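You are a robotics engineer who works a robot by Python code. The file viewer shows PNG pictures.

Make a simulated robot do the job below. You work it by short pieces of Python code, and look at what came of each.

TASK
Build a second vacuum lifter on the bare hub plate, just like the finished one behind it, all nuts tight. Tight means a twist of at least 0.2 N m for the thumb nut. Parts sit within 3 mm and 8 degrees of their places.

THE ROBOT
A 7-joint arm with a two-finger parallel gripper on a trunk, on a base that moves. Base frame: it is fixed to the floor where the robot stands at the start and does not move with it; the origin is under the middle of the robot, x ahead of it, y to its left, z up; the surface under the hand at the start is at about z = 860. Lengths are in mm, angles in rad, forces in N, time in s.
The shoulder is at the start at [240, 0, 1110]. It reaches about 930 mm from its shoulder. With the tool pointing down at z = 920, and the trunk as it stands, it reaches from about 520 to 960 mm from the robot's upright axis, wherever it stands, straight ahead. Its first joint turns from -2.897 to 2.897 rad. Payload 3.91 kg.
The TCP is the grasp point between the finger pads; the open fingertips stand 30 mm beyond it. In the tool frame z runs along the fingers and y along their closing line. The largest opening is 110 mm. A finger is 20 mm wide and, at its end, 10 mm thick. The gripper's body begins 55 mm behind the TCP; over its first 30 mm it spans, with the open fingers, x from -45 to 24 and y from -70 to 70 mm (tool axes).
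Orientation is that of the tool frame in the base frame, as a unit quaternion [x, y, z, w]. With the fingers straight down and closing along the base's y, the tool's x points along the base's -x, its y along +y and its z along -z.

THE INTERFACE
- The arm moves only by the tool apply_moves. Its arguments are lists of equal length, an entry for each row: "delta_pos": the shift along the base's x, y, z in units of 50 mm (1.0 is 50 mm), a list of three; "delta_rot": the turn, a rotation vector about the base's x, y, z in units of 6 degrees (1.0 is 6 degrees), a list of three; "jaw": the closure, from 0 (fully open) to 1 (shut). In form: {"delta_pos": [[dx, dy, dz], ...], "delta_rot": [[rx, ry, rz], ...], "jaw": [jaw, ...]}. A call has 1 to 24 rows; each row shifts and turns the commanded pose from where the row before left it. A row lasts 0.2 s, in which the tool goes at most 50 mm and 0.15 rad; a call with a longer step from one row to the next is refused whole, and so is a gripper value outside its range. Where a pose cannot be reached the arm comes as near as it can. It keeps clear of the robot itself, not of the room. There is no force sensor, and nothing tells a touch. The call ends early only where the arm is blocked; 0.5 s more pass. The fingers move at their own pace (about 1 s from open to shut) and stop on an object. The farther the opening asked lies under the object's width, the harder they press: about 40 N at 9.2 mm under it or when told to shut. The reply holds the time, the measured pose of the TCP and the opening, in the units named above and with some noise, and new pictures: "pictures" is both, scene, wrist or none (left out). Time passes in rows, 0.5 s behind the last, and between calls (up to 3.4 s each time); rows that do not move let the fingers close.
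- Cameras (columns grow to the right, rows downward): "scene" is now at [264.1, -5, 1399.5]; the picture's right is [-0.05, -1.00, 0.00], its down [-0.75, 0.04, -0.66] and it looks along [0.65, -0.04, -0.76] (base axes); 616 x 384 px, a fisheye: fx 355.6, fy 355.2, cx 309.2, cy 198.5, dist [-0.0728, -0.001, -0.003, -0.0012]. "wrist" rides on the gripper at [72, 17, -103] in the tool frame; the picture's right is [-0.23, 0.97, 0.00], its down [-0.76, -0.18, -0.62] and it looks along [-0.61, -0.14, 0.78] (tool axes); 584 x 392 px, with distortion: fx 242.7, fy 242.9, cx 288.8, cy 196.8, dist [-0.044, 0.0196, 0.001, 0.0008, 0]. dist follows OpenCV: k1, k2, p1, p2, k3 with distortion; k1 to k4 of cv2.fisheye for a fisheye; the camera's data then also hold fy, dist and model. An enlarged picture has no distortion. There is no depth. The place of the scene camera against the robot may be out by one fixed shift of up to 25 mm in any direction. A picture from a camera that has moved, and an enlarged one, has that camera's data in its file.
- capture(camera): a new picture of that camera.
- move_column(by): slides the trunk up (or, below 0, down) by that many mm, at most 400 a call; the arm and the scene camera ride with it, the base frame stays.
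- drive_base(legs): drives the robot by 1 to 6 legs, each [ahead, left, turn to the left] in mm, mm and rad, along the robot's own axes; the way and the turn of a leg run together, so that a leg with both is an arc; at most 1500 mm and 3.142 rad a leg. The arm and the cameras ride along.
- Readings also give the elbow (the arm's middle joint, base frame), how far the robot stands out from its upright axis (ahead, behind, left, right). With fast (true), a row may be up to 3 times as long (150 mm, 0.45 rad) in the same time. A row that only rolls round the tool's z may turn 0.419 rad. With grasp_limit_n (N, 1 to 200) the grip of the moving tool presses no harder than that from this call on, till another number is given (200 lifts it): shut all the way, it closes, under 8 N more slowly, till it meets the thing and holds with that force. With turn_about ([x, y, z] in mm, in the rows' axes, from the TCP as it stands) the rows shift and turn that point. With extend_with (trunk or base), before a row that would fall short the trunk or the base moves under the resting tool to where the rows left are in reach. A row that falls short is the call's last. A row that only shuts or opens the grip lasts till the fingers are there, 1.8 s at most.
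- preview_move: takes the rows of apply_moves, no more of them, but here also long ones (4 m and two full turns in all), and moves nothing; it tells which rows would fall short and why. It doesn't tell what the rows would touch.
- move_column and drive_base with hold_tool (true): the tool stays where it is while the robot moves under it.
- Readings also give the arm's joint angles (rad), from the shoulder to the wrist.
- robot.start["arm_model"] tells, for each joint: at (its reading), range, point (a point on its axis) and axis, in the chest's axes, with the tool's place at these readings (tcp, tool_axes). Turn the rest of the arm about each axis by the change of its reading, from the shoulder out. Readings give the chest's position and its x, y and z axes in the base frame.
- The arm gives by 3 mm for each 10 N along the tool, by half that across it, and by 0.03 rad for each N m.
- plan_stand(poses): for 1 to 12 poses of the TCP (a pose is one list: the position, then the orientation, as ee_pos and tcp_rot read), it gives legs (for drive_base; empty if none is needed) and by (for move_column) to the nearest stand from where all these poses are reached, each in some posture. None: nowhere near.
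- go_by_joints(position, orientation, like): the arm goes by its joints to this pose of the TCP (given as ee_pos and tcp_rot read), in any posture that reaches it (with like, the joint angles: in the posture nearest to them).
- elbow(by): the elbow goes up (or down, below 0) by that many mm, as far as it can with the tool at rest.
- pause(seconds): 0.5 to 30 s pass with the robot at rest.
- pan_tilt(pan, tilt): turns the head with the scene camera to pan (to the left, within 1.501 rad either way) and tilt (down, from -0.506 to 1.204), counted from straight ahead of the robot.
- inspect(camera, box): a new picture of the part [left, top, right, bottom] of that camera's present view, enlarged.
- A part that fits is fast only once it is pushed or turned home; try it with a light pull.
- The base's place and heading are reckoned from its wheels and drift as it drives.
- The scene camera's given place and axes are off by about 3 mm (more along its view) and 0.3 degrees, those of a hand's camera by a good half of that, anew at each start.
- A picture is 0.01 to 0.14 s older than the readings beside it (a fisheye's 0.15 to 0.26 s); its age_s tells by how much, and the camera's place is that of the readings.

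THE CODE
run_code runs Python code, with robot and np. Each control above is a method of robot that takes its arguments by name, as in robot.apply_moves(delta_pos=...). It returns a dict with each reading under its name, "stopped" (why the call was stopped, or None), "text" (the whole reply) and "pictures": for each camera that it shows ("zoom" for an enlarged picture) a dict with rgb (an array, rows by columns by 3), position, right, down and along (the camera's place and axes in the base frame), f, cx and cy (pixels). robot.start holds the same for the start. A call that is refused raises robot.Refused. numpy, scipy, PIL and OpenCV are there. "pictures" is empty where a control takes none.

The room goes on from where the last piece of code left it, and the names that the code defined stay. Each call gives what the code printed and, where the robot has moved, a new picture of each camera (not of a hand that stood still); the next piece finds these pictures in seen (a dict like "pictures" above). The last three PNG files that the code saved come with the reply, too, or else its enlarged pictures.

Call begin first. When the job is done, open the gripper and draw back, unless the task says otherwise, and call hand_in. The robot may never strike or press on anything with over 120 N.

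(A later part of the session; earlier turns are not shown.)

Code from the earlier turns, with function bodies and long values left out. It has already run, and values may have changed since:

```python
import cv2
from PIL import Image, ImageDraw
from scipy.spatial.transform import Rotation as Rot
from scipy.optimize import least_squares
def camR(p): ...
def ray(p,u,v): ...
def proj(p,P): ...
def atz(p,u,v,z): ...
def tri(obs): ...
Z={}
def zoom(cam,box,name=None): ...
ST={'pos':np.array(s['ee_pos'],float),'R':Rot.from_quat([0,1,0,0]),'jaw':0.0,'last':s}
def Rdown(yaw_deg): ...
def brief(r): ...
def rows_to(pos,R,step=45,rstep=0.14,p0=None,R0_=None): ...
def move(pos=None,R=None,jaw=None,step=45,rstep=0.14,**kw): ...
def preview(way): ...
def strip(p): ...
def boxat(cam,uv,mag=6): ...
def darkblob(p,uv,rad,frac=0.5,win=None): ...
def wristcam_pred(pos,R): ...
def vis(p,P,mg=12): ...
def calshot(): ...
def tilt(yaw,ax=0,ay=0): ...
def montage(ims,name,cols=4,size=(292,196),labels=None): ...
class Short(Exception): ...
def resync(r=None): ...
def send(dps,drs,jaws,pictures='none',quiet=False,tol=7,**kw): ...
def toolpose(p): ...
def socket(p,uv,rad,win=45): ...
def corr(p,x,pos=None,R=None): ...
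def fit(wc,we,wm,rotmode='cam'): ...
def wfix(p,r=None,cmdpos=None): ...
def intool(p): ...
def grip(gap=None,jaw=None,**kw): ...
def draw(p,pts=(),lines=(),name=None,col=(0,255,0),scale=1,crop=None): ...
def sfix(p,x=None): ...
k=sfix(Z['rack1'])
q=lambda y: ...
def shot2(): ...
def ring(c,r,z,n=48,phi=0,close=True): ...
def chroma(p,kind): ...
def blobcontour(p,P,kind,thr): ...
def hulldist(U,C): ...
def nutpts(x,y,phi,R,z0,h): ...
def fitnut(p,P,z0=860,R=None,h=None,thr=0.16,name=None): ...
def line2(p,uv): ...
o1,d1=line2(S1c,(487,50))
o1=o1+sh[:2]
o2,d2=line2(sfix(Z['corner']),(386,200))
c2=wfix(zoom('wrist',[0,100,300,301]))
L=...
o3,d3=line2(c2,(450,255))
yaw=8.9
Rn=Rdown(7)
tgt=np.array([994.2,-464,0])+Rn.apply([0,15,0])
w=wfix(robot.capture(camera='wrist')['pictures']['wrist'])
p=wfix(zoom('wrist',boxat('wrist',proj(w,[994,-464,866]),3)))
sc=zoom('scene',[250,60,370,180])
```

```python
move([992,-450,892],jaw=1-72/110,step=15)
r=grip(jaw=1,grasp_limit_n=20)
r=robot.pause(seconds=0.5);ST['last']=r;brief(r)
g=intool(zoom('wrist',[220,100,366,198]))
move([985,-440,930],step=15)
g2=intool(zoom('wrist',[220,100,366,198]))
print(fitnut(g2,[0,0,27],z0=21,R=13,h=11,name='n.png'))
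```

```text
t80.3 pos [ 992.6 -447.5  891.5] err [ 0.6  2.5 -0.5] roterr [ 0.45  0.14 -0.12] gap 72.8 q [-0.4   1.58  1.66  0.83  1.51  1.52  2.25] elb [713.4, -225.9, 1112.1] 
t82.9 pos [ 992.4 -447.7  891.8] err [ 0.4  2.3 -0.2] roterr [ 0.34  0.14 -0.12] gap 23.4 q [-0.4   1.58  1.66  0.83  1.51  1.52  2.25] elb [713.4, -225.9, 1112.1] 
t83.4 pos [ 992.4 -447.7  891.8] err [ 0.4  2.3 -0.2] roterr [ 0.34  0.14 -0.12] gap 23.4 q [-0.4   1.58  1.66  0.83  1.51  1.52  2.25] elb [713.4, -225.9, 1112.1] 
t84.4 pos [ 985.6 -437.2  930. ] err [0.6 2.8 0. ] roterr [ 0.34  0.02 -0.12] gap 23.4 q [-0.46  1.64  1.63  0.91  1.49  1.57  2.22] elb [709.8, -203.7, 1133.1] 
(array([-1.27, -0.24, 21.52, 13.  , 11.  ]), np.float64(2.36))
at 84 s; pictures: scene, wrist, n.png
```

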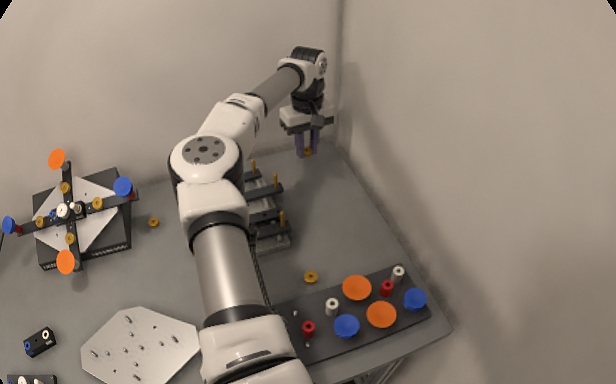

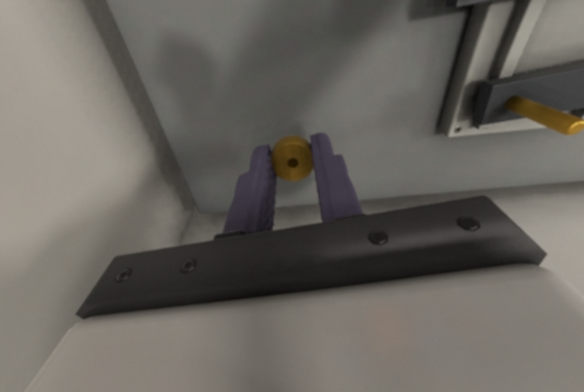

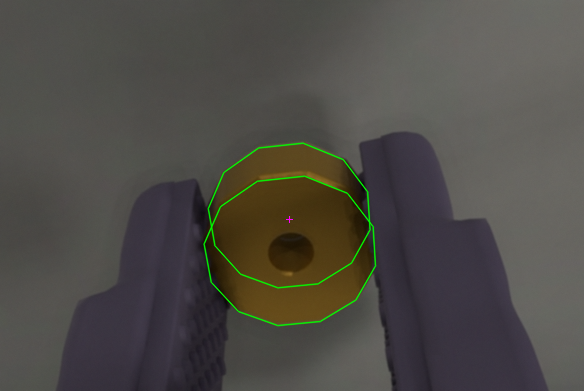

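```python
ST['pos']=ST['pos']+np.array([0.3,1.8,0])
move([960,-420,1000],step=25)
move([730,-250,1000],Rdown(40))
move([730,-250,905],step=30)
move([730,-250,892],step=6)
grip(45)
move([730,-250,1000],step=30)
move([850,-262,1010],Rdown(150),jaw=1-42/110)
move([968,-268,985],Rdown(275))
w=wfix(robot.capture(camera='wrist')['pictures']['wrist'])
p=wfix(zoom('wrist',boxat('wrist',proj(w,[968,-255,890]),2.4)))
```

```text
t85.7 pos [ 960.1 -419.7 1000.6] err [0.1 0.3 0.6] roterr [ 0.34  0.14 -0.12] gap 23.4 q [-0.56  1.74  1.57  1.08  1.43  1.66  2.15] elb [702.4, -171.4, 1172.1] 
t87.5 pos [ 730.6 -249.7 1000.2] err [0.6 0.3 0.2] roterr [ 0.25 -0.03 -0.38] gap 23.4 q [-1.36  1.79  1.42  2.19  1.31  1.57  1.26] elb [564.7, 70.4, 1198.0] 
t88.7 pos [ 731.4 -251.4  905.6] err [ 1.4 -1.4  0.6] roterr [ 0.36  0.01 -0.38] gap 23.4 q [-1.34  1.69  1.64  2.22  1.52  1.45  1.24] elb [575.5, 70.1, 1151.5] 
t89.5 pos [ 731.  -249.7  892.9] err [1.  0.3 0.9] roterr [ 0.47  0.05 -0.23] gap 23.4 q [-1.34  1.68  1.67  2.22  1.55  1.43  1.23] elb [575.7, 71.3, 1145.2] 
t90.3 pos [ 731.  -248.9  891.3] err [ 1.   1.1 -0.7] roterr [ 0.47  0.05 -0.23] gap 45.3 q [-1.34  1.68  1.67  2.22  1.55  1.43  1.23] elb [575.9, 72.6, 1147.8] 
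t91.7 pos [ 730.8 -249.5 1001.5] err [0.8 0.5 1.5] roterr [ 0.36  0.01 -0.23] gap 45.3 q [-1.36  1.8   1.42  2.18  1.3   1.56  1.27] elb [559.6, 70.7, 1198.7] 
t94.8 pos [ 852.6 -261.4 1010.9] err [2.6 0.6 0.9] roterr [-0.46  0.48 -0.13] gap 42.3 q [-1.14  1.93  1.61  1.74  1.21  1.48 -0.39] elb [609.8, 7.2, 1238.6] 
t98.4 pos [ 972.  -268.8  984.1] err [ 4.  -0.8 -0.9] roterr [-0.06 -0.41 -0.06] gap 42.3 q [-0.84  1.93  1.87  1.24  1.13  1.41 -2.31] elb [666.9, -79.5, 1230.1]
at 98 s; pictures: scene, wrist, 203_zoom.png
```

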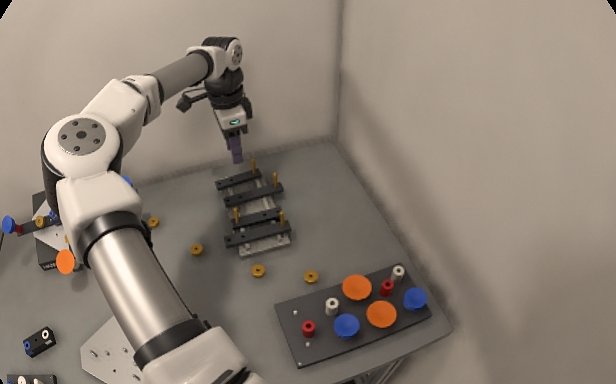

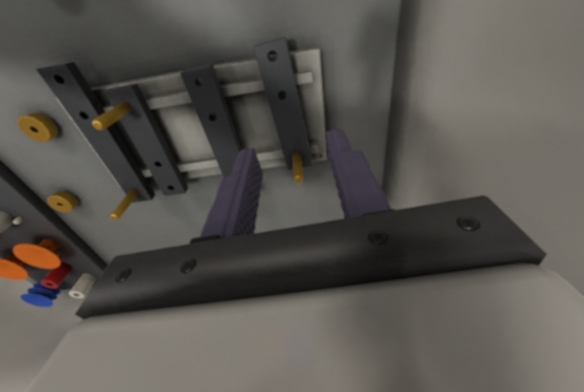

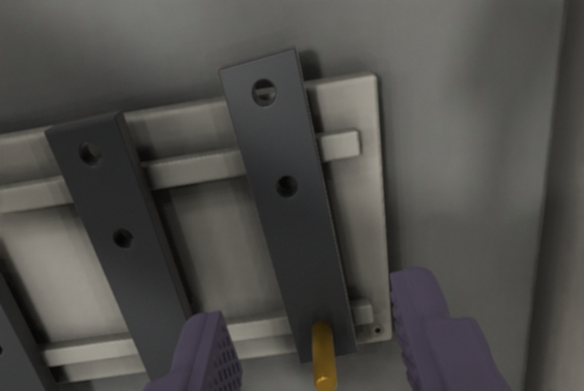

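```python
from scipy.ndimage import map_coordinates
def loggrad(p,sig=1.0):
    f=np.log(p['rgb'].astype(np.float32)+12); return cv2.GaussianBlur(f,(0,0),sig)
def edgefit(ps,fn,x0,sched=(10,6,4,3),prior=None,excl=None,verbose=False):
    """ps: picture or list; fn(x,p)-> list of polylines (N,3)"""
    ps=ps if isinstance(ps,list) else [ps]; x=np.array(x0,float); G=[loggrad(p) for p in ps]
    for S in sched:
        T=[]
        for p,g in zip(ps,G):
            L=fn(x,p); U=[np.atleast_2d(proj(p,l)) for l in L]
            N=[]
            for u in U:
                t=np.gradient(u,axis=0); t/=np.linalg.norm(t,axis=1)[:,None]+1e-9; N.append(np.c_[-t[:,1],t[:,0]])
            U=np.concatenate(U);N=np.concatenate(N); H,W=g.shape[:2]
            k=np.arange(-S-1,S+1.01,0.5); Q=U[:,None,:]+k[None,:,None]*N[:,None,:]
            pr=np.stack([map_coordinates(g[...,c],[Q[...,1],Q[...,0]],order=1,mode='nearest') for c in range(3)],-1)
            d=np.linalg.norm(pr[:,2:]-pr[:,:-2],axis=-1)/1.732; kk=k[1:-1]
            sc=d*np.exp(-0.5*(kk/(S*0.9))**2); i=np.clip(sc.argmax(1),1,len(kk)-2); a=np.arange(len(i))
            y0,y1,y2=d[a,i-1],d[a,i],d[a,i+1]; den=y0-2*y1+y2; sub=np.where(den<-1e-6,np.clip(0.5*(y0-y2)/np.minimum(den,-1e-6),-1,1),0)
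            tgt=U+(kk[i]+sub*0.5)[:,None]*N
            w=np.clip((y1-0.012)/0.05,0,1)*((U[:,0]>3)&(U[:,0]<W-4)&(U[:,1]>3)&(U[:,1]<H-4))
            if excl is not None: w=w*~excl(p,U)
            T.append((p,tgt,N,w))
        def res(x):
            o=[((np.concatenate([np.atleast_2d(proj(p,l)) for l in fn(x,p)])-t)*N).sum(1)*w for p,t,N,w in T]
            if prior is not None: o.append((x-np.array(x0))/np.array(prior,float))
            return np.concatenate(o)
        o=least_squares(res,x,loss='cauchy',f_scale=max(0.7,S/4),diff_step=None,x_scale=1.0); x=o.x
    n=sum(len(t[3]) for t in T); r=o.fun[:n]; w=np.concatenate([t[3] for t in T])
    return x,(round(float(np.median(np.abs(r[w>0.5]/w[w>0.5]))),2) if (w>0.5).any() else None,int((w>0.5).sum()),n)
def seg(a,b,n): return np.linspace(np.array(a,float),np.array(b,float),n)
def place(L,x,y,z,ang):
    c,s_=np.cos(np.radians(ang)),np.sin(np.radians(ang)); M=np.array([[c,-s_,0],[s_,c,0],[0,0,1]]); return [np.array(l)@M.T+[x,y,z] for l in L]
def armtop(end,w=11,e0=-37,rh=3.5,u1=None):
    u1=end if u1 is None else u1
    L=[ring((0,0),rh,0,24),ring((-28,0),rh,0,24),seg([e0,-w,0],[e0,w,0],12),seg([e0,-w,0],[u1,-w,0],30),seg([e0,w,0],[u1,w,0],30)]
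    if u1==end: L.append(seg([end,-w,0],[end,w,0],12))
    return L
h1=atz(p,264,92,890);h2=atz(p,287,186,890);print(h1,h2,np.linalg.norm(h1-h2))
a0=np.degrees(np.arctan2(*(h2-h1)[[1,0]]))
fn=lambda x,p:place(armtop(x[4],x[5],x[6],x[7]),x[0],x[1],x[2],x[3])
x,q=edgefit(p,fn,[h2[0],h2[1],890,a0,67,11,-37,3.5]);print(x,q)
draw(p,[],fn(x,p),'n.png'); A1=x
print('pin',atz(p,322,329,890), 'tip ray', [atz(p,326,384,z) for z in (925,930,935)])
print(ST['last']['ee_pos'],toolpose(w)[0],p['tp'])
```

```text
[ 964.07 -222.46  890.  ] [ 966.55 -250.51  890.  ] 28.15935313472006
[ 966.71 -250.39  890.9   -84.8    68.5    12.15  -36.69    3.48] (0.27, 123, 134)
pin [ 971.44 -305.75  890.  ] tip ray [array([ 971.41, -308.04,  925.  ]), array([ 971.63, -304.61,  930.  ]), array([ 971.85, -301.19,  935.  ])]
[972.0, -268.8, 984.1] [ 968.49 -270.13  984.9 ] [ 970.75 -268.71  984.6 ]
at 98 s; pictures: n.png
```

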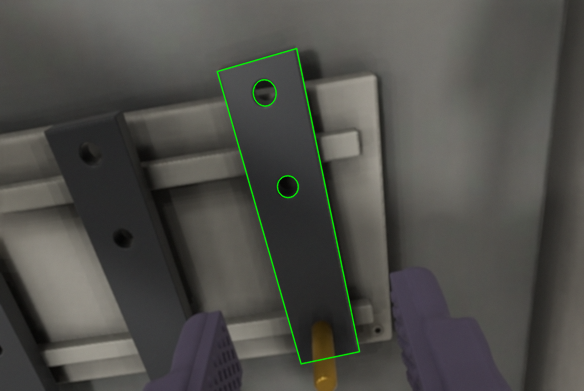

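```python
def height(p,uvtop,ztop,uvbot):
    P=atz(p,*uvtop,ztop); o,d=ray(p,*uvbot); t=((P-o)[:2]@d[:2])/(d[:2]@d[:2]); return ztop-(o+t*d)[2]
print(height(k,(410,463),890,(404,478.5)),height(k,(115,470),890,(111,489)),height(k,(376,306),890,(371,321)))
Image.fromarray(cv2.resize(Z['rack1']['rgb'][400:520,90:430],None,fx=3,fy=3,interpolation=cv2.INTER_CUBIC)).save('s.png')
def wz(P,mag=3,tool=False):
    w=robot.capture(camera='wrist')['pictures']['wrist']; w=intool(w) if tool else wfix(w)
    p=zoom('wrist',boxat('wrist',proj(w,P),mag)); return intool(p) if tool else wfix(p)
def yawof(R): 
    v=R.apply([0,1,0]); return np.degrees(np.arctan2(v[1],v[0]))-90
def rel(p,target):
    """commanded position that brings the TCP to target, as seen from picture p"""
    return ST['pos']+np.array(target)-p['tp']
def u2(a): return np.array([np.cos(np.radians(a)),np.sin(np.radians(a)),0])
G=np.array([A1[0],A1[1],935])+18*u2(A1[3])
move(rel(p,G),Rdown(A1[3]),step=15)
p=wz([A1[0],A1[1],890],2.2)
fn=lambda x,p:place(armtop(68,12,-36.5,3.5,u1=5),x[0],x[1],x[2],x[3])
x,q=edgefit(p,fn,A1[:4],sched=(16,10,5,3));print(x,q,p['tp'],yawof(p['tR']))
draw(p,[],fn(x,p),'n.png')
```

```text
9.27232791408278 11.423746217191933 8.981089918376028
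t99.6 pos [ 968.1 -269.4  935.1] err [ 2.51 -1.8  -0.3 ] roterr [ 0.02 -0.49 -0.42] gap 42.3 q [-0.85  1.86  1.9   1.28  1.19  1.35 -2.34] elb [671.0, -69.9, 1205.1] 
[ 967.27 -249.59  892.2   -84.91] (0.43, 117, 122) [ 967.15 -268.43  935.24] -85.26546570858032
at 100 s; pictures: scene, wrist, s.png, n.png
```

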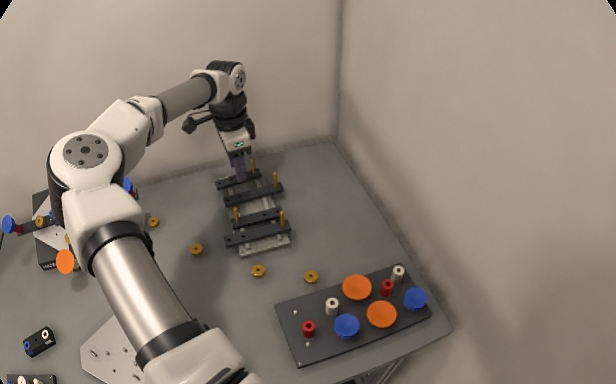

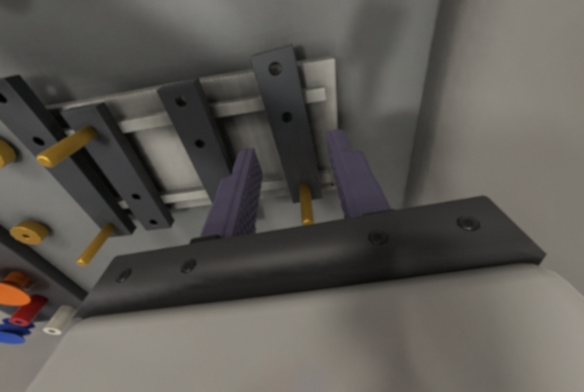

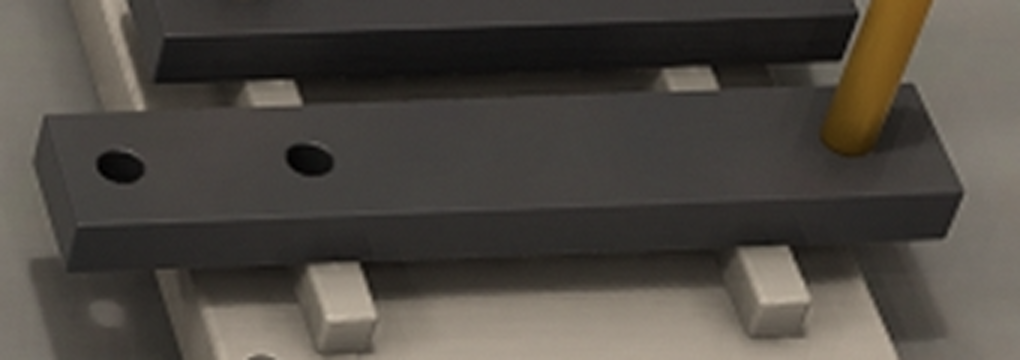

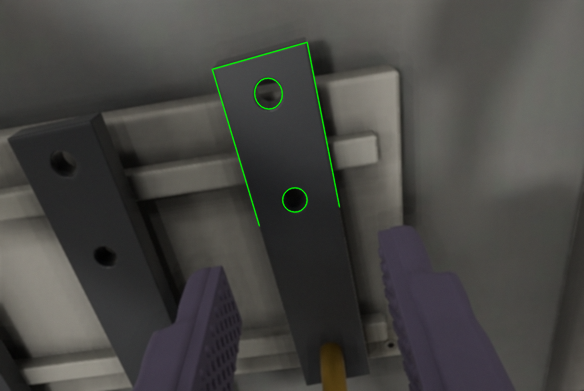

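```python
G=np.array([x[0],x[1],913])+18*u2(x[3])
move(rel(p,G),Rdown(x[3]+0.3),step=8)
r=grip(jaw=1,grasp_limit_n=40)
move(ST['pos']+[0,0,15],step=5)
move(ST['pos']+[0,0,50],step=20)
def armtool(x,end=68,u1=5):
    # arm in the tool frame: x=(x,y,z of stud hole top, yaw, pitch); arm runs toward tool -x
    L=armtop(end,12,-36.5,3.5,u1=u1); R=Rot.from_euler('zy',[x[3],x[4]],degrees=True)
    return [R.apply(np.array(l)*[-1,1,1])+x[:3] for l in L]
g=wz([30,0,22],2.2,tool=True)
xt,q=edgefit(g,lambda x,p:armtool(x),[18,0,22,0,0],sched=(16,10,5,3),prior=[20,20,20,20,0.3]);print(xt,q)
draw(g,[],armtool(xt),'n.png')
```

```text
t100.6 pos [ 969.4 -268.1  912.9] err [ 2.09 -1.41 -0.26] roterr [ 0.08 -0.08 -0.28] gap 42.3 q [-0.84  1.83  1.92  1.26  1.21  1.33 -2.34] elb [674.5, -72.8, 1192.7] 
t101.6 pos [ 969.3 -268.   913. ] err [ 1.99 -1.31 -0.16] roterr [ 0.08 -0.08 -0.28] gap 22.9 q [-0.84  1.83  1.92  1.26  1.21  1.33 -2.34] elb [674.5, -72.8, 1192.7] 
t102.6 pos [ 968.2 -265.6  927.7] err [ 0.89  1.09 -0.46] roterr [ 0.08 -0.08 -0.12] gap 22.9 q [-0.84  1.85  1.91  1.26  1.19  1.35 -2.34] elb [672.2, -73.8, 1202.7] 
t103.6 pos [ 968.2 -267.   977.9] err [ 0.89 -0.31 -0.26] roterr [ 0.08 -0.08 -0.28] gap 22.9 q [-0.85  1.92  1.87  1.24  1.15  1.42 -2.32] elb [666.3, -73.0, 1225.0] 
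[16.42  0.17 22.8  -0.11  0.04] (0.27, 119, 122)
at 104 s; pictures: scene, wrist, n.png
```

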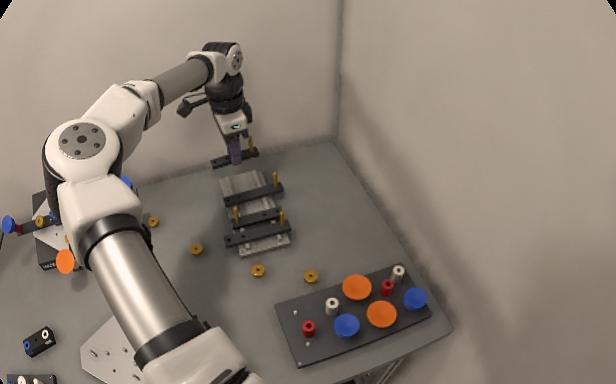

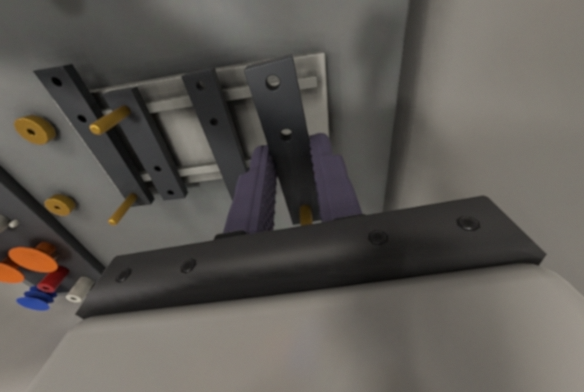

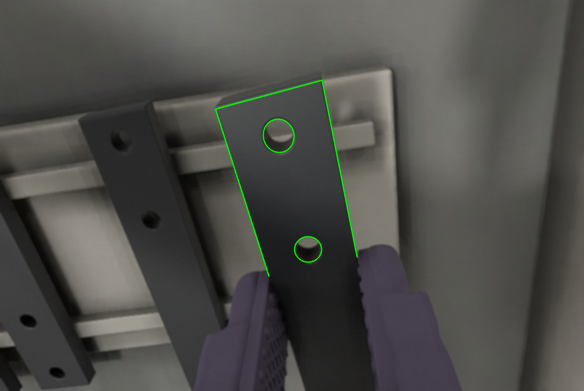

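```python
ST['yaw']=275.0
def curyaw():
    y=yawof(ST['R']); ST['yaw']=y+360*np.round((ST['yaw']-y)/360); return ST['yaw']
def go(pos=None,yaw=None,jaw=None,step=40,rstep=8,**kw):
    """vertical tool, unwrapped yaw"""
    y0=curyaw(); yaw=y0 if yaw is None else yaw; pos=ST['pos'] if pos is None else np.array(pos,float); jaw=ST['jaw'] if jaw is None else jaw
    n=int(max(1,np.ceil(np.linalg.norm(pos-ST['pos'])/step),np.ceil(abs(yaw-y0)/rstep)))
    A=[list((pos-ST['pos'])/n/50)]*n; B=[]; Ra=ST['R']; E=(Rdown(y0).inv()*Ra).as_rotvec()
    for i in range(1,n+1):
        Rb=Rdown(y0+(yaw-y0)*i/n)*Rot.from_rotvec(E*(1-i/n)); B.append(list((Rb*Ra.inv()).as_rotvec(degrees=True)/6)); Ra=Rb
    try: r=send(A,B,[jaw]*n,**kw)
    except Short:
        ST['yaw']=(y0+yaw)/2; raise
    ST['yaw']=yaw; return r
go([900,-270,1030],240)
go([720,-330,1050],100)
r=robot.drive_base(legs=[[0,0,0.342],[-103,108,0]]); r=resync(); ST['yaw']=120; print(curyaw())
r=robot.pan_tilt(pan=0,tilt=0.87); print(r['text'])
```

```text
t105.0 pos [ 900.7 -272.4 1029. ] err [ 0.7 -2.4 -1. ] roterr [-0.16  0.04 -0.51] gap 22.9 q [-1.03  1.9   1.6   1.53  1.23  1.55 -1.88] elb [633.0, -22.6, 1231.4] 
t109.0 pos [ 719.7 -330.6 1049.7] err [-0.3 -0.6 -0.3] roterr [ 0.06  0.25 -0.02] gap 22.9 q [-1.12  1.77  1.28  2.11  1.24  1.71  0.01] elb [623.5, 11.3, 1195.3] 
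119.48757430767074
clock: 113.5
ee_pos: [652.3, -11.0, 1049.6]
tcp_rot: [0.864, -0.504, -0.003, 0.0]
finger_gap: 22.9
joint angles: [-1.122, 1.772, 1.283, 2.11, 1.244, 1.71, 0.019]
elbow: [445.4, 281.0, 1195.2]
trunk travel left (down, up): [-628.0, 54.0]
robot x, y, heading: [19.8, -24.2, -0.005]
stands out: [691.0, 340.0, 368.0, 340.0]
chest position: [161.3, -24.7, 1113.2]
chest axes: [[1.0, 0.0003, -0.0001], [-0.0003, 1.0, 0.0], [0.0001, 0.0, 1.0]]
head pan, tilt: [-0.002, 0.867]
at 113 s; pictures: scene, wrist
```

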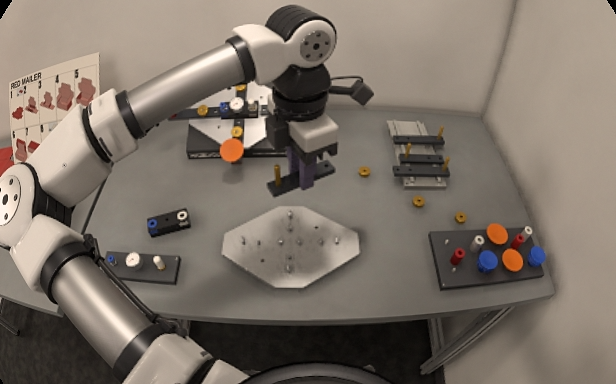

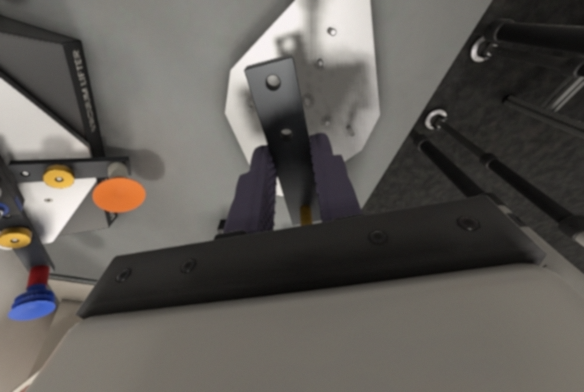

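```python
HV=[];errs=[]
def hubshot(P=None,mag=1.7):
    w=robot.capture(camera='wrist')['pictures']['wrist']; r=ST['last']
    errs.append(np.array(r['ee_pos'])-ST['pos']); errs.append(toolpose(w)[0]-ST['pos'])
    p=zoom('wrist',[120,0,460,228]); HV.append((p,r,ST['pos'].copy()))
for pos,yaw in [([632,30,985],90),([640,7,990],45),([650,7,985],0),([632,7,990],135),([610,7,985],180),([625,0,990],225),([632,-20,985],270)]:
    go(pos,yaw); hubshot()
off=np.mean(errs,0);print(off,np.std(errs,0)); ST['pos']=ST['pos']+off
HP=[wfix(p,r,c+off) for p,r,c in HV]
montage([p['rgb'] for p in HP[:6]],'m.png',cols=2,size=(584,392))
```

```text
t114.8 pos [631.   29.5 983.5] err [-1.  -0.5 -1.5] roterr [-0.08 -0.08 -0.16] gap 22.9 q [-1.25  1.62  1.37  2.22  1.41  1.7   0.59] elb [408.1, 308.5, 1138.8] 
t116.4 pos [638.9   6.6 990.4] err [-1.1 -0.4  0.4] roterr [ 0.06  0.15 -0.23] gap 22.9 q [-1.19  1.64  1.36  2.2   1.39  1.7   1.32] elb [427.6, 297.3, 1143.6] 
t118.0 pos [650.6   5.9 985.4] err [ 0.6 -1.1  0.4] roterr [ 0.11  0.34 -0.11] gap 22.9 q [-1.17  1.64  1.39  2.17  1.41  1.68  2.12] elb [438.1, 290.7, 1146.1] 
t121.9 pos [631.5   7.6 989.8] err [-0.5  0.6 -0.2] roterr [-0.04 -0.11  0.08] gap 22.9 q [-1.24  1.85  1.47  2.23  1.28  1.48 -0.21] elb [406.3, 289.6, 1219.1] 
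t123.6 pos [607.5   6.4 985.2] err [-2.5 -0.6  0.2] roterr [-0.   -0.23 -0.11] gap 22.9 q [-1.29  1.9   1.47  2.31  1.26  1.42 -1.01] elb [391.1, 292.5, 1230.0] 
t125.1 pos [623.8   0.1 990.2] err [-1.2  0.1  0.2] roterr [ 0.19 -0.17 -0.08] gap 22.9 q [-1.24  1.88  1.46  2.26  1.26  1.46 -1.8 ] elb [406.4, 291.4, 1223.5] 
t126.7 pos [629.9 -19.2 984.8] err [-2.1  0.8 -0.2] roterr [ 0.16 -0.16 -0.16] gap 22.9 q [-1.17  1.9   1.5   2.24  1.27  1.43 -2.63] elb [429.2, 273.6, 1233.1] 
[-0.5  -0.23 -0.09] [1.19 0.79 0.63]
at 127 s; pictures: scene, wrist, m.png
```

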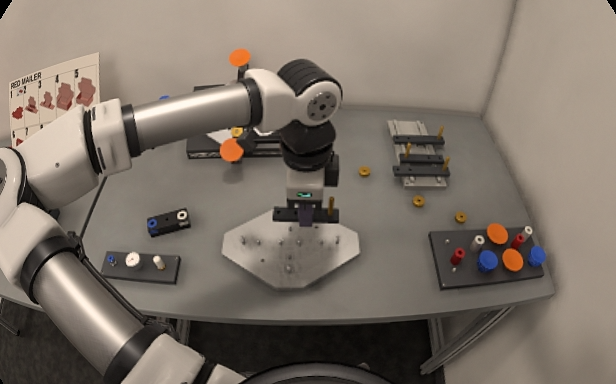

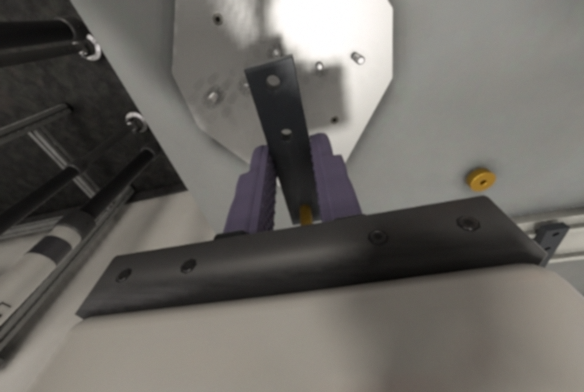

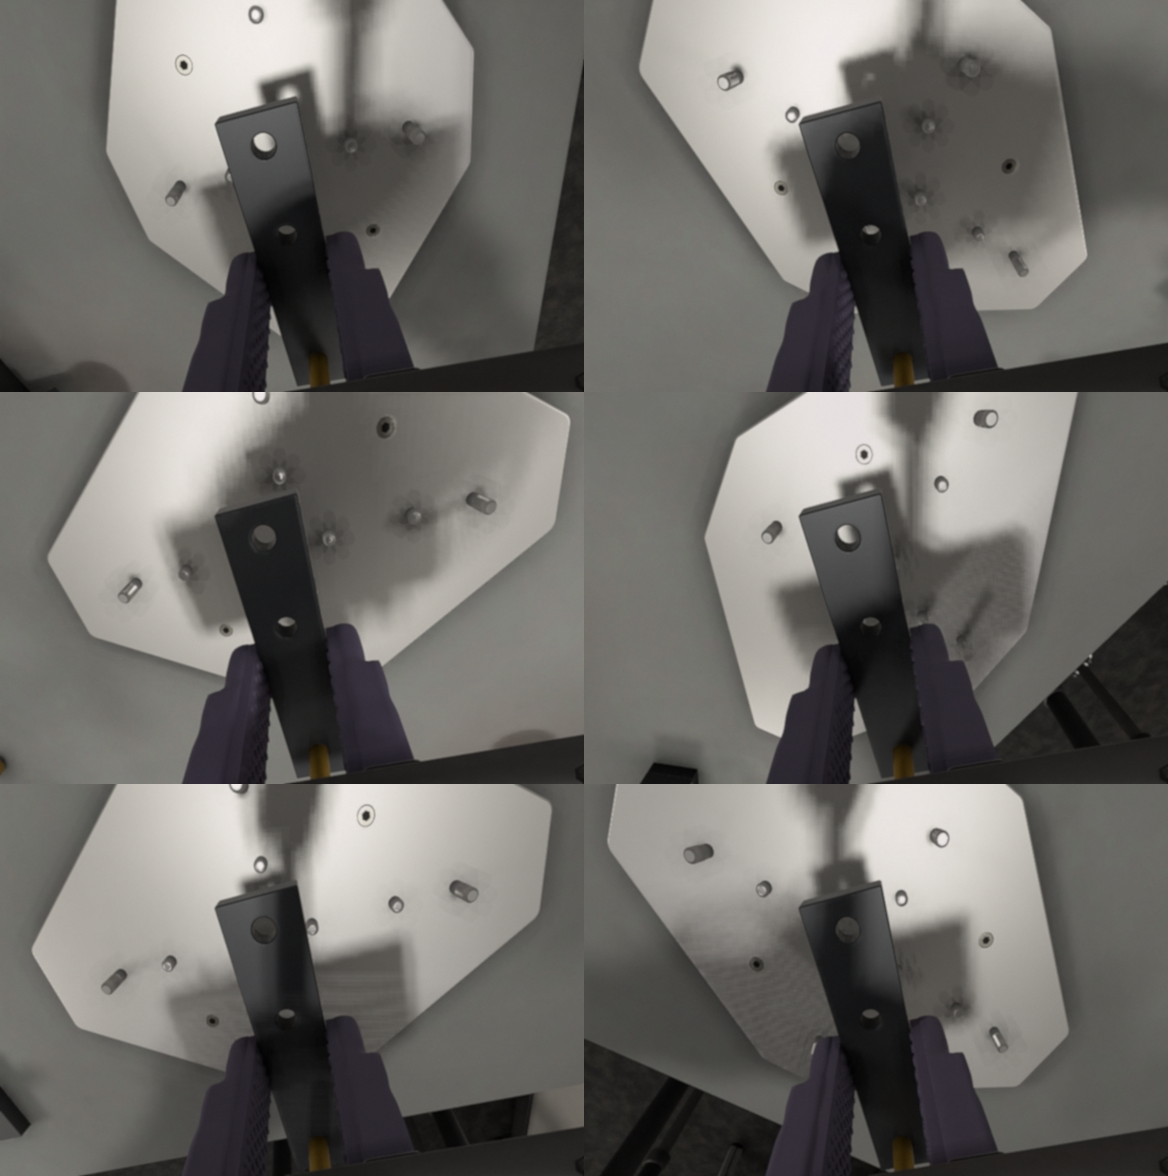

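```python
def toolmask(p,gap,extra=(),dil=5):
    """mask of fingers, body and held things in a wrist picture"""
    t=intool(p); H,W=p['rgb'].shape[:2]; m=np.zeros((H,W),np.uint8); bodies=list(extra)
    box=lambda xs,ys,zs:np.array([[a,b,c] for a in xs for b in ys for c in zs],float)
    for sg in [-1,1]:
        bodies.append(box([-10,10],[sg*gap/2,sg*(gap/2+10)],[10,30])); bodies.append(np.r_[box([-11,11],[sg*gap/2,sg*(gap/2+15)],[12]),box([-12,12],[sg*gap/2,sg*(gap/2+18)],[-50])])
    bodies.append(box([-45,25],[-66,66],[-54,-70]))
    for b in bodies:
        U=np.clip(proj(t,b),-4000,4000).astype(np.int32); cv2.fillConvexPoly(m,cv2.convexHull(U),1)
    return cv2.dilate(m,np.ones((2*dil+1,2*dil+1),np.uint8))>0
def exclm(p,U):
    m=p.get('mask'); 
    if m is None: return np.zeros(len(U),bool)
    H,W=m.shape; return m[np.clip(U[:,1].astype(int),0,H-1),np.clip(U[:,0].astype(int),0,W-1)]
def bx(xs,ys,zs): return np.array([[a,b,c] for a in xs for b in ys for c in zs],float)
def armbody(xt,end=68): return [bx([xt[0]+37,xt[0]-end],[-12.3,12.3],[xt[2],xt[2]+10]),bx([xt[0]-end+8,xt[0]-end+16],[-4,4],[xt[2],xt[2]-40])]
def cylsil(p,c,r,z0,z1,n=6,top=True,bot=True,ch=0.0):
    """visible outline of an upright cylinder seen from above"""
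    v=np.array(p['position'])[:2]-np.array(c[:2]); a=np.arctan2(v[1],v[0]); d=np.linalg.norm(v); b=np.arccos(min(0.99,r/max(d,1e-6)))
    arc=lambda a0,a1,z,k,rr=r:np.c_[c[0]+rr*np.cos(np.linspace(a0,a1,k)),c[1]+rr*np.sin(np.linspace(a0,a1,k)),np.full(k,z)]
    L=[seg([c[0]+r*np.cos(a+s_*b),c[1]+r*np.sin(a+s_*b),z0],[c[0]+r*np.cos(a+s_*b),c[1]+r*np.sin(a+s_*b),z1-ch],n) for s_ in (-1,1)]
    if top: L.append(arc(a+b+0.2,a+2*np.pi-b-0.2,z1-ch,n+1))
    if bot: L.append(arc(a-b+0.2,a+b-0.2,z0,n+1))
    return L
def hubfeat(m): return dict(pN=(-m[4],0),pF=(m[4],0),sN=(-m[5],0),sF=(m[5],0),cL=(0,m[6]),cR=(0,-m[6]),pL=(0,m[7]),pR=(0,-m[7]),sL=(0,m[8]),sR=(0,-m[8]))
def hubmodel(h,m,p,skip=(),outline=True):
    X,wx,Y,wy=m[:4]; L=[]
    if outline:
        Vv=[(X,-wx),(X,wx),(wy,Y),(-wy,Y),(-X,wx),(-X,-wx),(-wy,-Y),(wy,-Y)]
        for i in range(8):
            a,b=np.array([*Vv[i],0.]),np.array([*Vv[(i+1)%8],0.]); L.append(seg(a+(b-a)*.1,a+(b-a)*.9,8 if i%2==0 else 16))
    for sg in (-1,1):
        L.append(ring((sg*m[9],-sg*m[10]),m[11],0.2,12)); L.append(ring((sg*m[9],-sg*m[10]),m[12],0.2,12))
    L=place(L,*h[:4])
    for n,c in hubfeat(m).items():
        if n in skip: continue
        C=place([[[c[0],c[1],0]]],*h[:4])[0][0]
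        L+=cylsil(p,C,m[13],h[2],h[2]+(m[14] if n[0]=='s' else m[15]),n=6 if n[0]=='s' else 3)
    return L
for p in HP: p['mask']=toolmask(p,23,armbody(xt))
sa=tri([(HP[0],373,230),(HP[1],1009-584,166),(HP[2],385,427-392)]);sb=tri([(HP[0],184,65),(HP[1],781-584,188),(HP[2],226,630-392)]);print(sa,sb)
for uv in [(473,47),(470,163),(107,152),(150,240)]: print(atz(HP[0],*uv,872))
for uv in [(48,166),(91,244),(570,26),(555,132)]: print(atz(HP[2],*uv,872))
```

```text
(array([594.1 ,  58.36, 875.01]), [0.48, 0.45, 0.13]) (array([666.  , -37.08, 874.57]), [0.85, 0.65, 0.42])
[542.71 -13.34 872.  ]
[542.26  35.84 872.  ]
[718.42 -11.41 872.  ]
[718.29  36.9  872.  ]
[ 608.34 -113.52  872.  ]
[ 652.12 -114.76  872.  ]
[609.24 135.51 872.  ]
[651.35 135.92 872.  ]
at 127 s; pictures: none, as the robot has not moved
```

```python
import time
t0=time.time()
m0=[88,24,125,22,30,58,17,56,84,36,48,4.0,1.7,3.0,24,8]
def shifted(L,p,d):
    # world seen from a camera whose tool is shifted by d[:3] and turned by d[3:6] mrad
    R=Rot.from_rotvec(-np.array(d[3:6])/1000); return [R.apply(np.array(l)-p['tp']-d[:3])+p['tp'] for l in L]
for i,p in enumerate(HP): p['i']=i
nP=len(HP)
# first: each picture on its own, pose only
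H0=[]
for p in HP:
    hx,q=edgefit(p,lambda x,p:hubmodel(x,m0,p),[630.2,10.8,872.4,0],sched=(8,5,3),excl=exclm); H0.append(hx); print(hx,q)
hm=np.mean(H0,0)
x0=np.r_[hm,m0,np.zeros(6*nP)]
fnj=lambda x,p:shifted(hubmodel(x[:4],x[4:20],p),p,x[20+6*p['i']:26+6*p['i']])
xj,q=edgefit(HP,fnj,x0,sched=(5,3),excl=exclm,prior=np.r_[[50]*20,([0.7]*3+[2]*3)*nP])
print(xj[:4],xj[4:20],q);print(xj[20:].reshape(-1,6),time.time()-t0)
montage([draw(p,[],fnj(xj,p)) for p in [HP[1],HP[2],HP[4],HP[5]]],'m.png',cols=2,size=(584,392))
```

```text
[630.48  11.29 872.84   0.24] (0.67, 172, 336)
[629.78   9.75 873.13  -0.15] (0.91, 222, 336)
[629.81  10.48 872.3   -0.2 ] (0.72, 220, 336)
[630.97  10.22 872.16   0.69] (0.69, 155, 336)
[631.41   9.96 872.55   0.29] (0.71, 216, 336)
[631.14  10.43 872.78   0.36] (0.62, 215, 336)
[630.31  10.54 872.23   0.7 ] (0.41, 154, 336)
[630.76  10.16 873.09   0.24] [ 87.61  23.93 124.67  21.78  30.04  58.09  16.89  57.06  85.29  36.01  48.03   1.37   1.37   2.82  21.5    8.32] (0.2, 1353, 2352)
[[ 0.23 -1.25 -0.55  0.31  0.09 -0.14]
 [-0.15  0.13 -0.23  0.21 -6.84  2.96]
 [ 0.15  0.11  0.35 -1.81 -5.93  6.98]
 [-0.1  -0.76  0.15  0.7   0.15 -4.53]
 [-0.09  0.22  0.08 -0.59  3.59  0.4 ]
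 [-0.14  0.36 -0.07 -2.68  1.73 -5.69]
 [ 0.06 -0.32  0.06 -0.75 -0.87 -7.11]] 117.89834427833557
at 127 s; pictures: m.png
```

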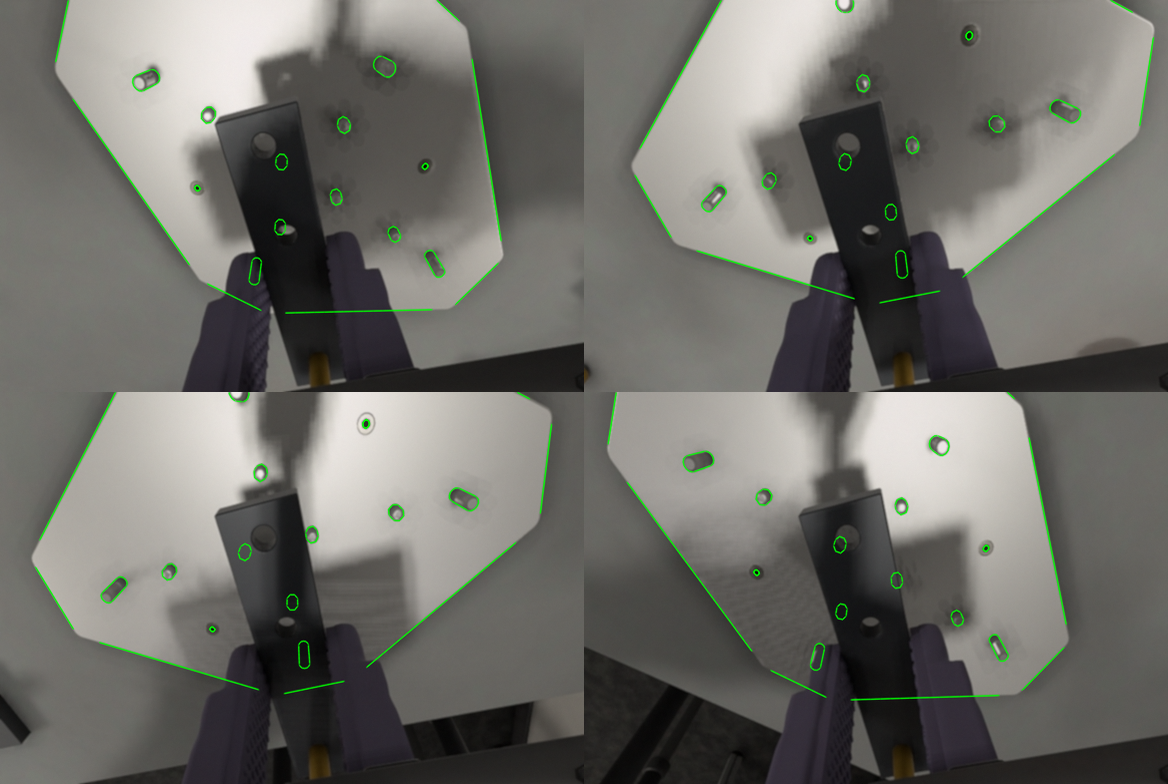

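```python
def edgefit(ps,fn,x0,sched=(10,6,4,3),prior=None,excl=None,xp=None):
    ps=ps if isinstance(ps,list) else [ps]; x=np.array(x0,float); xp=np.array(x0 if xp is None else xp,float)
    G=[cv2.GaussianBlur(p['rgb'].astype(np.float32),(0,0),0.9) for p in ps]
    for S in sched:
        T=[]
        for p,g in zip(ps,G):
            U=[np.atleast_2d(proj(p,l)) for l in fn(x,p)]; N=[]
            for u in U:
                t=np.gradient(u,axis=0); t/=np.linalg.norm(t,axis=1)[:,None]+1e-9; N.append(np.c_[-t[:,1],t[:,0]])
            U=np.concatenate(U);N=np.concatenate(N); H,W=g.shape[:2]
            k=np.arange(-S-1,S+1.01,0.5); Q=U[:,None,:]+k[None,:,None]*N[:,None,:]
            pr=np.stack([map_coordinates(g[...,c],[Q[...,1],Q[...,0]],order=1,mode='nearest') for c in range(3)],-1)
            d=np.linalg.norm(pr[:,2:]-pr[:,:-2],axis=-1)/1.732/(pr.mean((1,2))[:,None]+12); kk=k[1:-1]
            sc=d*np.exp(-0.5*(kk/(S*0.9))**2); i=np.clip(sc.argmax(1),1,len(kk)-2); a=np.arange(len(i))
            for _ in range(2): i=np.clip(i+(d[a,i+1]>d[a,i])*1-(d[a,i-1]>d[a,i])*1,1,len(kk)-2)
            y0,y1,y2=d[a,i-1],d[a,i],d[a,i+1]; den=y0-2*y1+y2; sub=np.where(den<-1e-6,np.clip(0.5*(y0-y2)/np.minimum(den,-1e-6),-1,1),0)
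            tgt=U+(kk[i]+sub*0.5)[:,None]*N
            w=np.clip((y1-0.012)/0.05,0,1)*((U[:,0]>3)&(U[:,0]<W-4)&(U[:,1]>3)&(U[:,1]<H-4))
            if excl is not None: w=w*~excl(p,U)
            T.append((p,tgt,N,w))
        def res(x):
            o=[((proj(p,np.concatenate(fn(x,p)))-t)*N).sum(1)*w for p,t,N,w in T]
            return np.concatenate(o)
        fs=max(0.6,S/4)
        for it in range(4):
            r0=res(x); J=np.stack([(res(x+np.eye(len(x))[j]*0.02)-r0)/0.02 for j in range(len(x))],1)
            for it2 in range(3):
                rr=r0 if it2==0 else r0+J@dx
                W_=1/(1+(rr/fs)**2); A=J.T@(J*W_[:,None])+1e-6*np.eye(len(x)); b=-J.T@(W_*r0)
                if prior is not None: P_=1/np.array(prior,float)**2; A=A+np.diag(P_); b=b-P_*(x-xp)
                dx=np.linalg.solve(A,b)
            x=x+dx
            if np.abs(dx).max()<0.02: break
    r=res(x); w=np.concatenate([t[3] for t in T])
    return x,(round(float(np.median(np.abs(r[w>0.5]/w[w>0.5]))),2) if (w>0.5).any() else None,int((w>0.5).sum()),len(w))
M=np.array([87.7,24,124.7,22,30,58,17,57,85,36,48,1.5,1.5,2.9,21.6,8.4])
x0=np.r_[xj[:4],M,xj[20:]]
pri=np.r_[[50]*4,[50]*4,[1e-3]*7,[50]*5,([0.7]*3+[4]*3)*nP]
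t0=time.time();xj2,q=edgefit(HP,fnj,x0,sched=(3,),excl=exclm,prior=pri,xp=np.r_[xj[:4],M,np.zeros(6*nP)]);print(xj2[:4],xj2[4:20],q,time.time()-t0)
HUB=xj2[:4].copy();M=xj2[4:20].copy()
xt,q=edgefit(g,lambda x,p:armtool(x),xt,sched=(3,3),prior=[20,20,20,20,0.3]);print(xt,q)
def hubpt(n,z=0):
    c=hubfeat(M)[n] if isinstance(n,str) else n
    return place([[[c[0],c[1],z]]],*HUB)[0][0]
def truepose(held=(),skip=(),extra=None,box=(70,0,500,288),name=None,sched=(8,5,3),occl=None):
    p=wfix(zoom('wrist',box)); p['mask']=toolmask(p,ST['last']['finger_gap'],held)
    if occl is not None:
        m=np.zeros(p['mask'].shape,np.uint8)
        for b in occl: 
            if ((np.array(b)-p['position'])@p['along']).min()>5: cv2.fillConvexPoly(m,cv2.convexHull(np.clip(proj(p,b),-4000,4000).astype(np.int32)),1)
        p['mask']|=cv2.dilate(m,np.ones((13,13),np.uint8))>0
    L=hubmodel(HUB,M,p,skip); n=[len(l) for l in L]; LL=np.concatenate(L); cuts=np.cumsum(n)[:-1]
    fn=lambda d,p:np.split(shifted([LL],p,d)[0],cuts)
    d,q=edgefit(p,fn,np.zeros(6),sched=sched,excl=exclm,prior=[3,3,2,5,5,8])
    if name: draw(p,[],fn(d,p),name)
    tp=p['tp']+d[:3]; tR=Rot.from_rotvec(d[3:]/1000)*p['tR']
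    return tp,tR,d,q,p
go([680,10,985],120); go([705,10,975],0)
sF=hubpt('sF',M[14]); go([sF[0]+xt[0],sF[1],sF[2]+xt[2]+10+5],0.2,step=12)
tp,tR,d,q,p=truepose(armbody(xt),name='n.png');print(tp,yawof(tR),d,q)
print('hole-stud',tp+tR.apply(xt[:3]+[0,0,10])-sF,'hole-pin',tp+tR.apply(xt[:3]+[28,0,10])-hubpt('pF',M[15]))
```

```text
[630.74  10.29 873.44   0.29] [ 87.4   23.84 124.41  21.71  30.    58.    17.    57.    85.    36.    48.     1.52   1.52   2.84  21.75   8.21] (0.18, 1358, 2352) 9.276384115219116
[16.45  0.19 22.57 -0.05  0.08] (0.26, 120, 122)
t130.9 pos [679.8  10.4 987. ] err [-0.2  0.4  2. ] roterr [ 0.  -0.  -0.1] gap 22.9 q [-1.12  1.67  1.41  2.07  1.41  1.66  0.08] elb [446.9, 284.6, 1153.3] 
t134.2 pos [706.6   8.6 974.8] err [ 1.6 -1.4 -0.2] roterr [-0.11  0.34  0.  ] gap 22.9 q [-1.07  1.61  1.43  1.99  1.47  1.69  2.21] elb [462.3, 275.8, 1137.3] 
t135.4 pos [706.5  11.3 930.9] err [ 1.32  0.72 -1.86] roterr [-0.11  0.23 -0.09] gap 22.9 q [-1.08  1.56  1.51  2.    1.55  1.64  2.21] elb [464.5, 279.1, 1113.6] 
[706.52  10.57 931.23] 0.26901203400620943 [ 0.26 -0.29 -0.34  0.94 -1.02  2.92] (0.16, 116, 336)
hole-stud [1.22 0.08 3.53] hole-pin [ 1.22  0.09 17.17]
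at 135 s; pictures: scene, wrist, n.png
```

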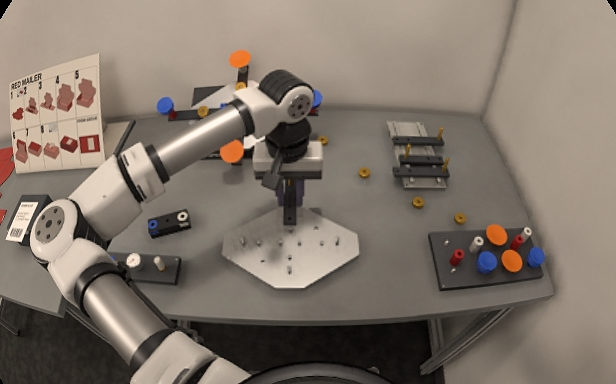

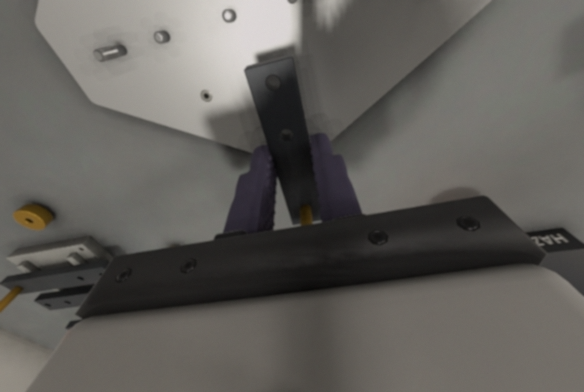

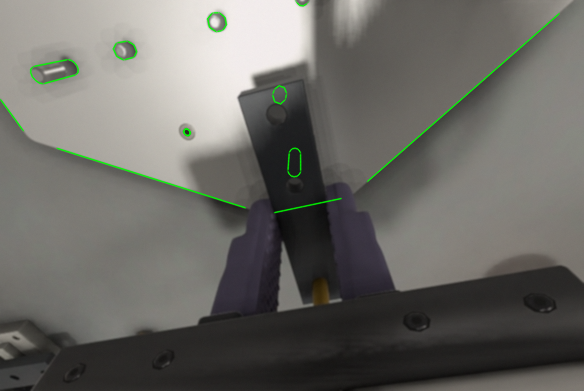

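```python
def servo(pt_tool,target,yaw,held,tolxy=0.25,n=5,gain=1.0,tolyaw=0.35,**kw):
    for i in range(n):
        tp,tR,d,q,p=truepose(held,**kw)
        e=np.array(target)-(tp+tR.apply(pt_tool)); ey=((yaw-yawof(tR))+180)%360-180 if yaw is not None else 0
        tl=np.degrees(tR.apply([0,0,1])[:2])
        print(' e',e,'yaw %.2f'%ey,'tilt',tl,'d',d,q)
        if (np.linalg.norm(e[:2])<tolxy and abs(e[2])<0.8 and abs(ey)<tolyaw) or i==n-1: return tp,tR,p
        dR=Rot.from_euler('z',ey if abs(ey)>tolyaw*0.7 else 0,degrees=True)
        dp=np.array(target)-(tp+(dR*tR).apply(pt_tool))
        move(ST['pos']+gain*dp,dR*ST['R'],step=5,quiet=True)
hb=xt[:3]+[0,0,10]
tp,tR,p=servo(hb,sF+[0,0,1.5],HUB[3]+xt[3],armbody(xt))
def scz(P,mag=6,name='s.png'):
    sp=robot.capture(camera='scene')['pictures']['scene']
    z=sfix(zoom('scene',boxat('scene',proj(sfix(sp),P),mag))); 
    if name: Image.fromarray(z['rgb']).save(name)
    return z
z=scz(sF)
g2=wz([30,0,25],4,tool=True); Image.fromarray(g2['rgb']).save('n.png')
```

```text
e [-1.22 -0.08 -2.03] yaw -0.03 tilt [-0.2  -0.03] d [ 0.26 -0.29 -0.33  0.88 -1.13  2.92] (0.16, 116, 336)
 e [-0.14 -0.18 -1.16] yaw -0.04 tilt [-0.15 -0.02] d [-0.11  0.12  0.28  1.5  -0.83  2.98] (0.17, 124, 336)
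 e [-0.03 -0.15 -0.78] yaw -0.04 tilt [-0.16 -0.01] d [-0.16  0.15  0.37  0.62 -0.83  3.1 ] (0.12, 124, 336)
at 136 s; pictures: scene, wrist, s.png, n.png
```

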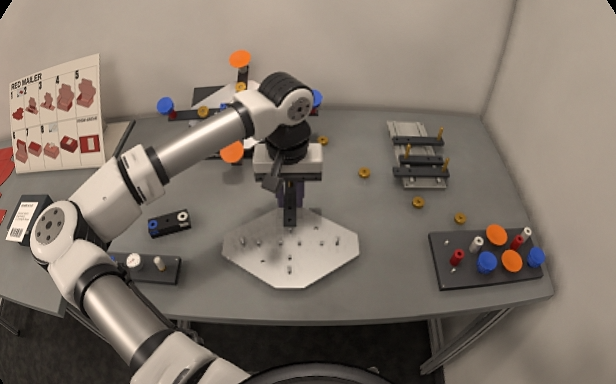

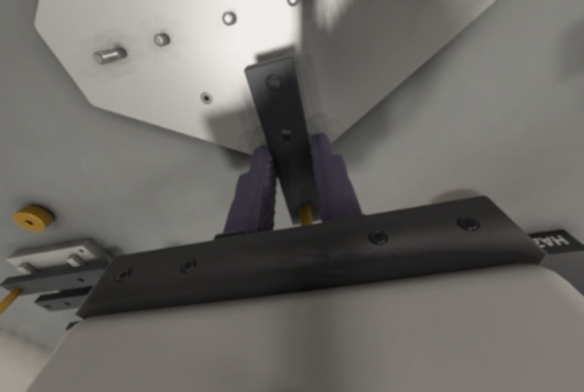

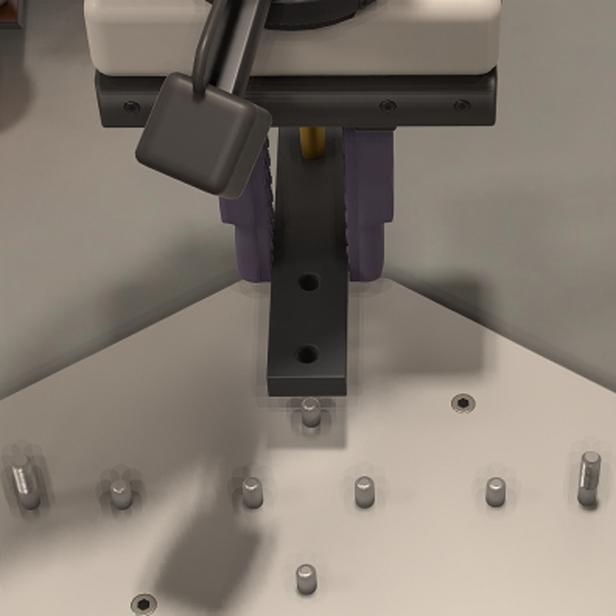

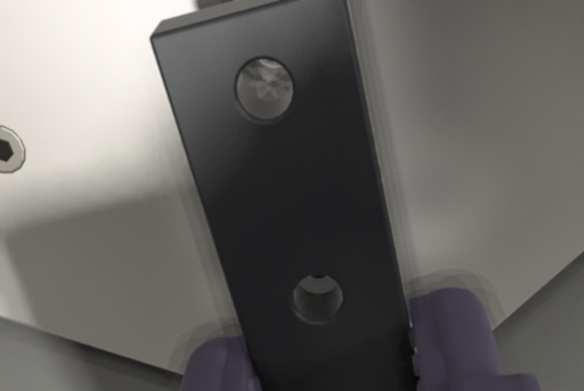

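```python
def polymask(p,bodies,dil=4):
    m=np.zeros(p['rgb'].shape[:2],np.uint8)
    for b in bodies: cv2.fillConvexPoly(m,cv2.convexHull(np.clip(proj(p,b),-4000,4000).astype(np.int32)),1)
    return cv2.dilate(m,np.ones((2*dil+1,2*dil+1),np.uint8))>0
def gripbodies(gap):
    B=[bx([-45,25],[-68,68],[-54,-130]),bx([45,100],[-10,45],[-85,-130])]
    for sg in (-1,1): B+=[bx([-10,10],[sg*gap/2,sg*(gap/2+10)],[10,30]),bx([-12,12],[sg*gap/2,sg*(gap/2+17)],[12,-55])]
    return B
def scenehub(z,bodies=(),skip=(),sched=(20,12,6,3),outline=True):
    z['mask']=polymask(z,bodies)
    L=hubmodel(HUB,M,z,skip,outline); cuts=np.cumsum([len(l) for l in L])[:-1]; LL=np.concatenate(L)
    def fn(d,p): return np.split(Rot.from_euler('z',-d[3]/1000).apply(LL-HUB[:3])+HUB[:3]-d[:3],cuts)
    d,q=edgefit(z,fn,np.zeros(4),sched=sched,excl=exclm,prior=[5,5,5,8])
    zz=dict(z); Rz=Rot.from_euler('z',d[3]/1000); zz['position']=Rz.apply(z['position']+d[:3]-HUB[:3])+HUB[:3]
    for k_ in ('right','down','along'): zz[k_]=Rz.apply(z[k_])
    return zz,d,q
bodies=[tp+tR.apply(b) for b in gripbodies(23)+armbody(xt)]
zz,d,q=scenehub(z,bodies);print(d,q)
AL=[tp+tR.apply(l) for l in armtool(xt)]
im=draw(zz,[],hubmodel(HUB,M,zz)+AL,'s.png')
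xa,q=edgefit(zz,lambda x,p:[l+[x[0],x[1],0] for l in AL],[0,0],sched=(5,3));print(xa,q)
```

```text
[ 1.83 -0.11 -1.16  0.04] (0.43, 200, 336)
[ 0.11 -0.01] (0.42, 120, 122)
at 136 s; pictures: s.png
```

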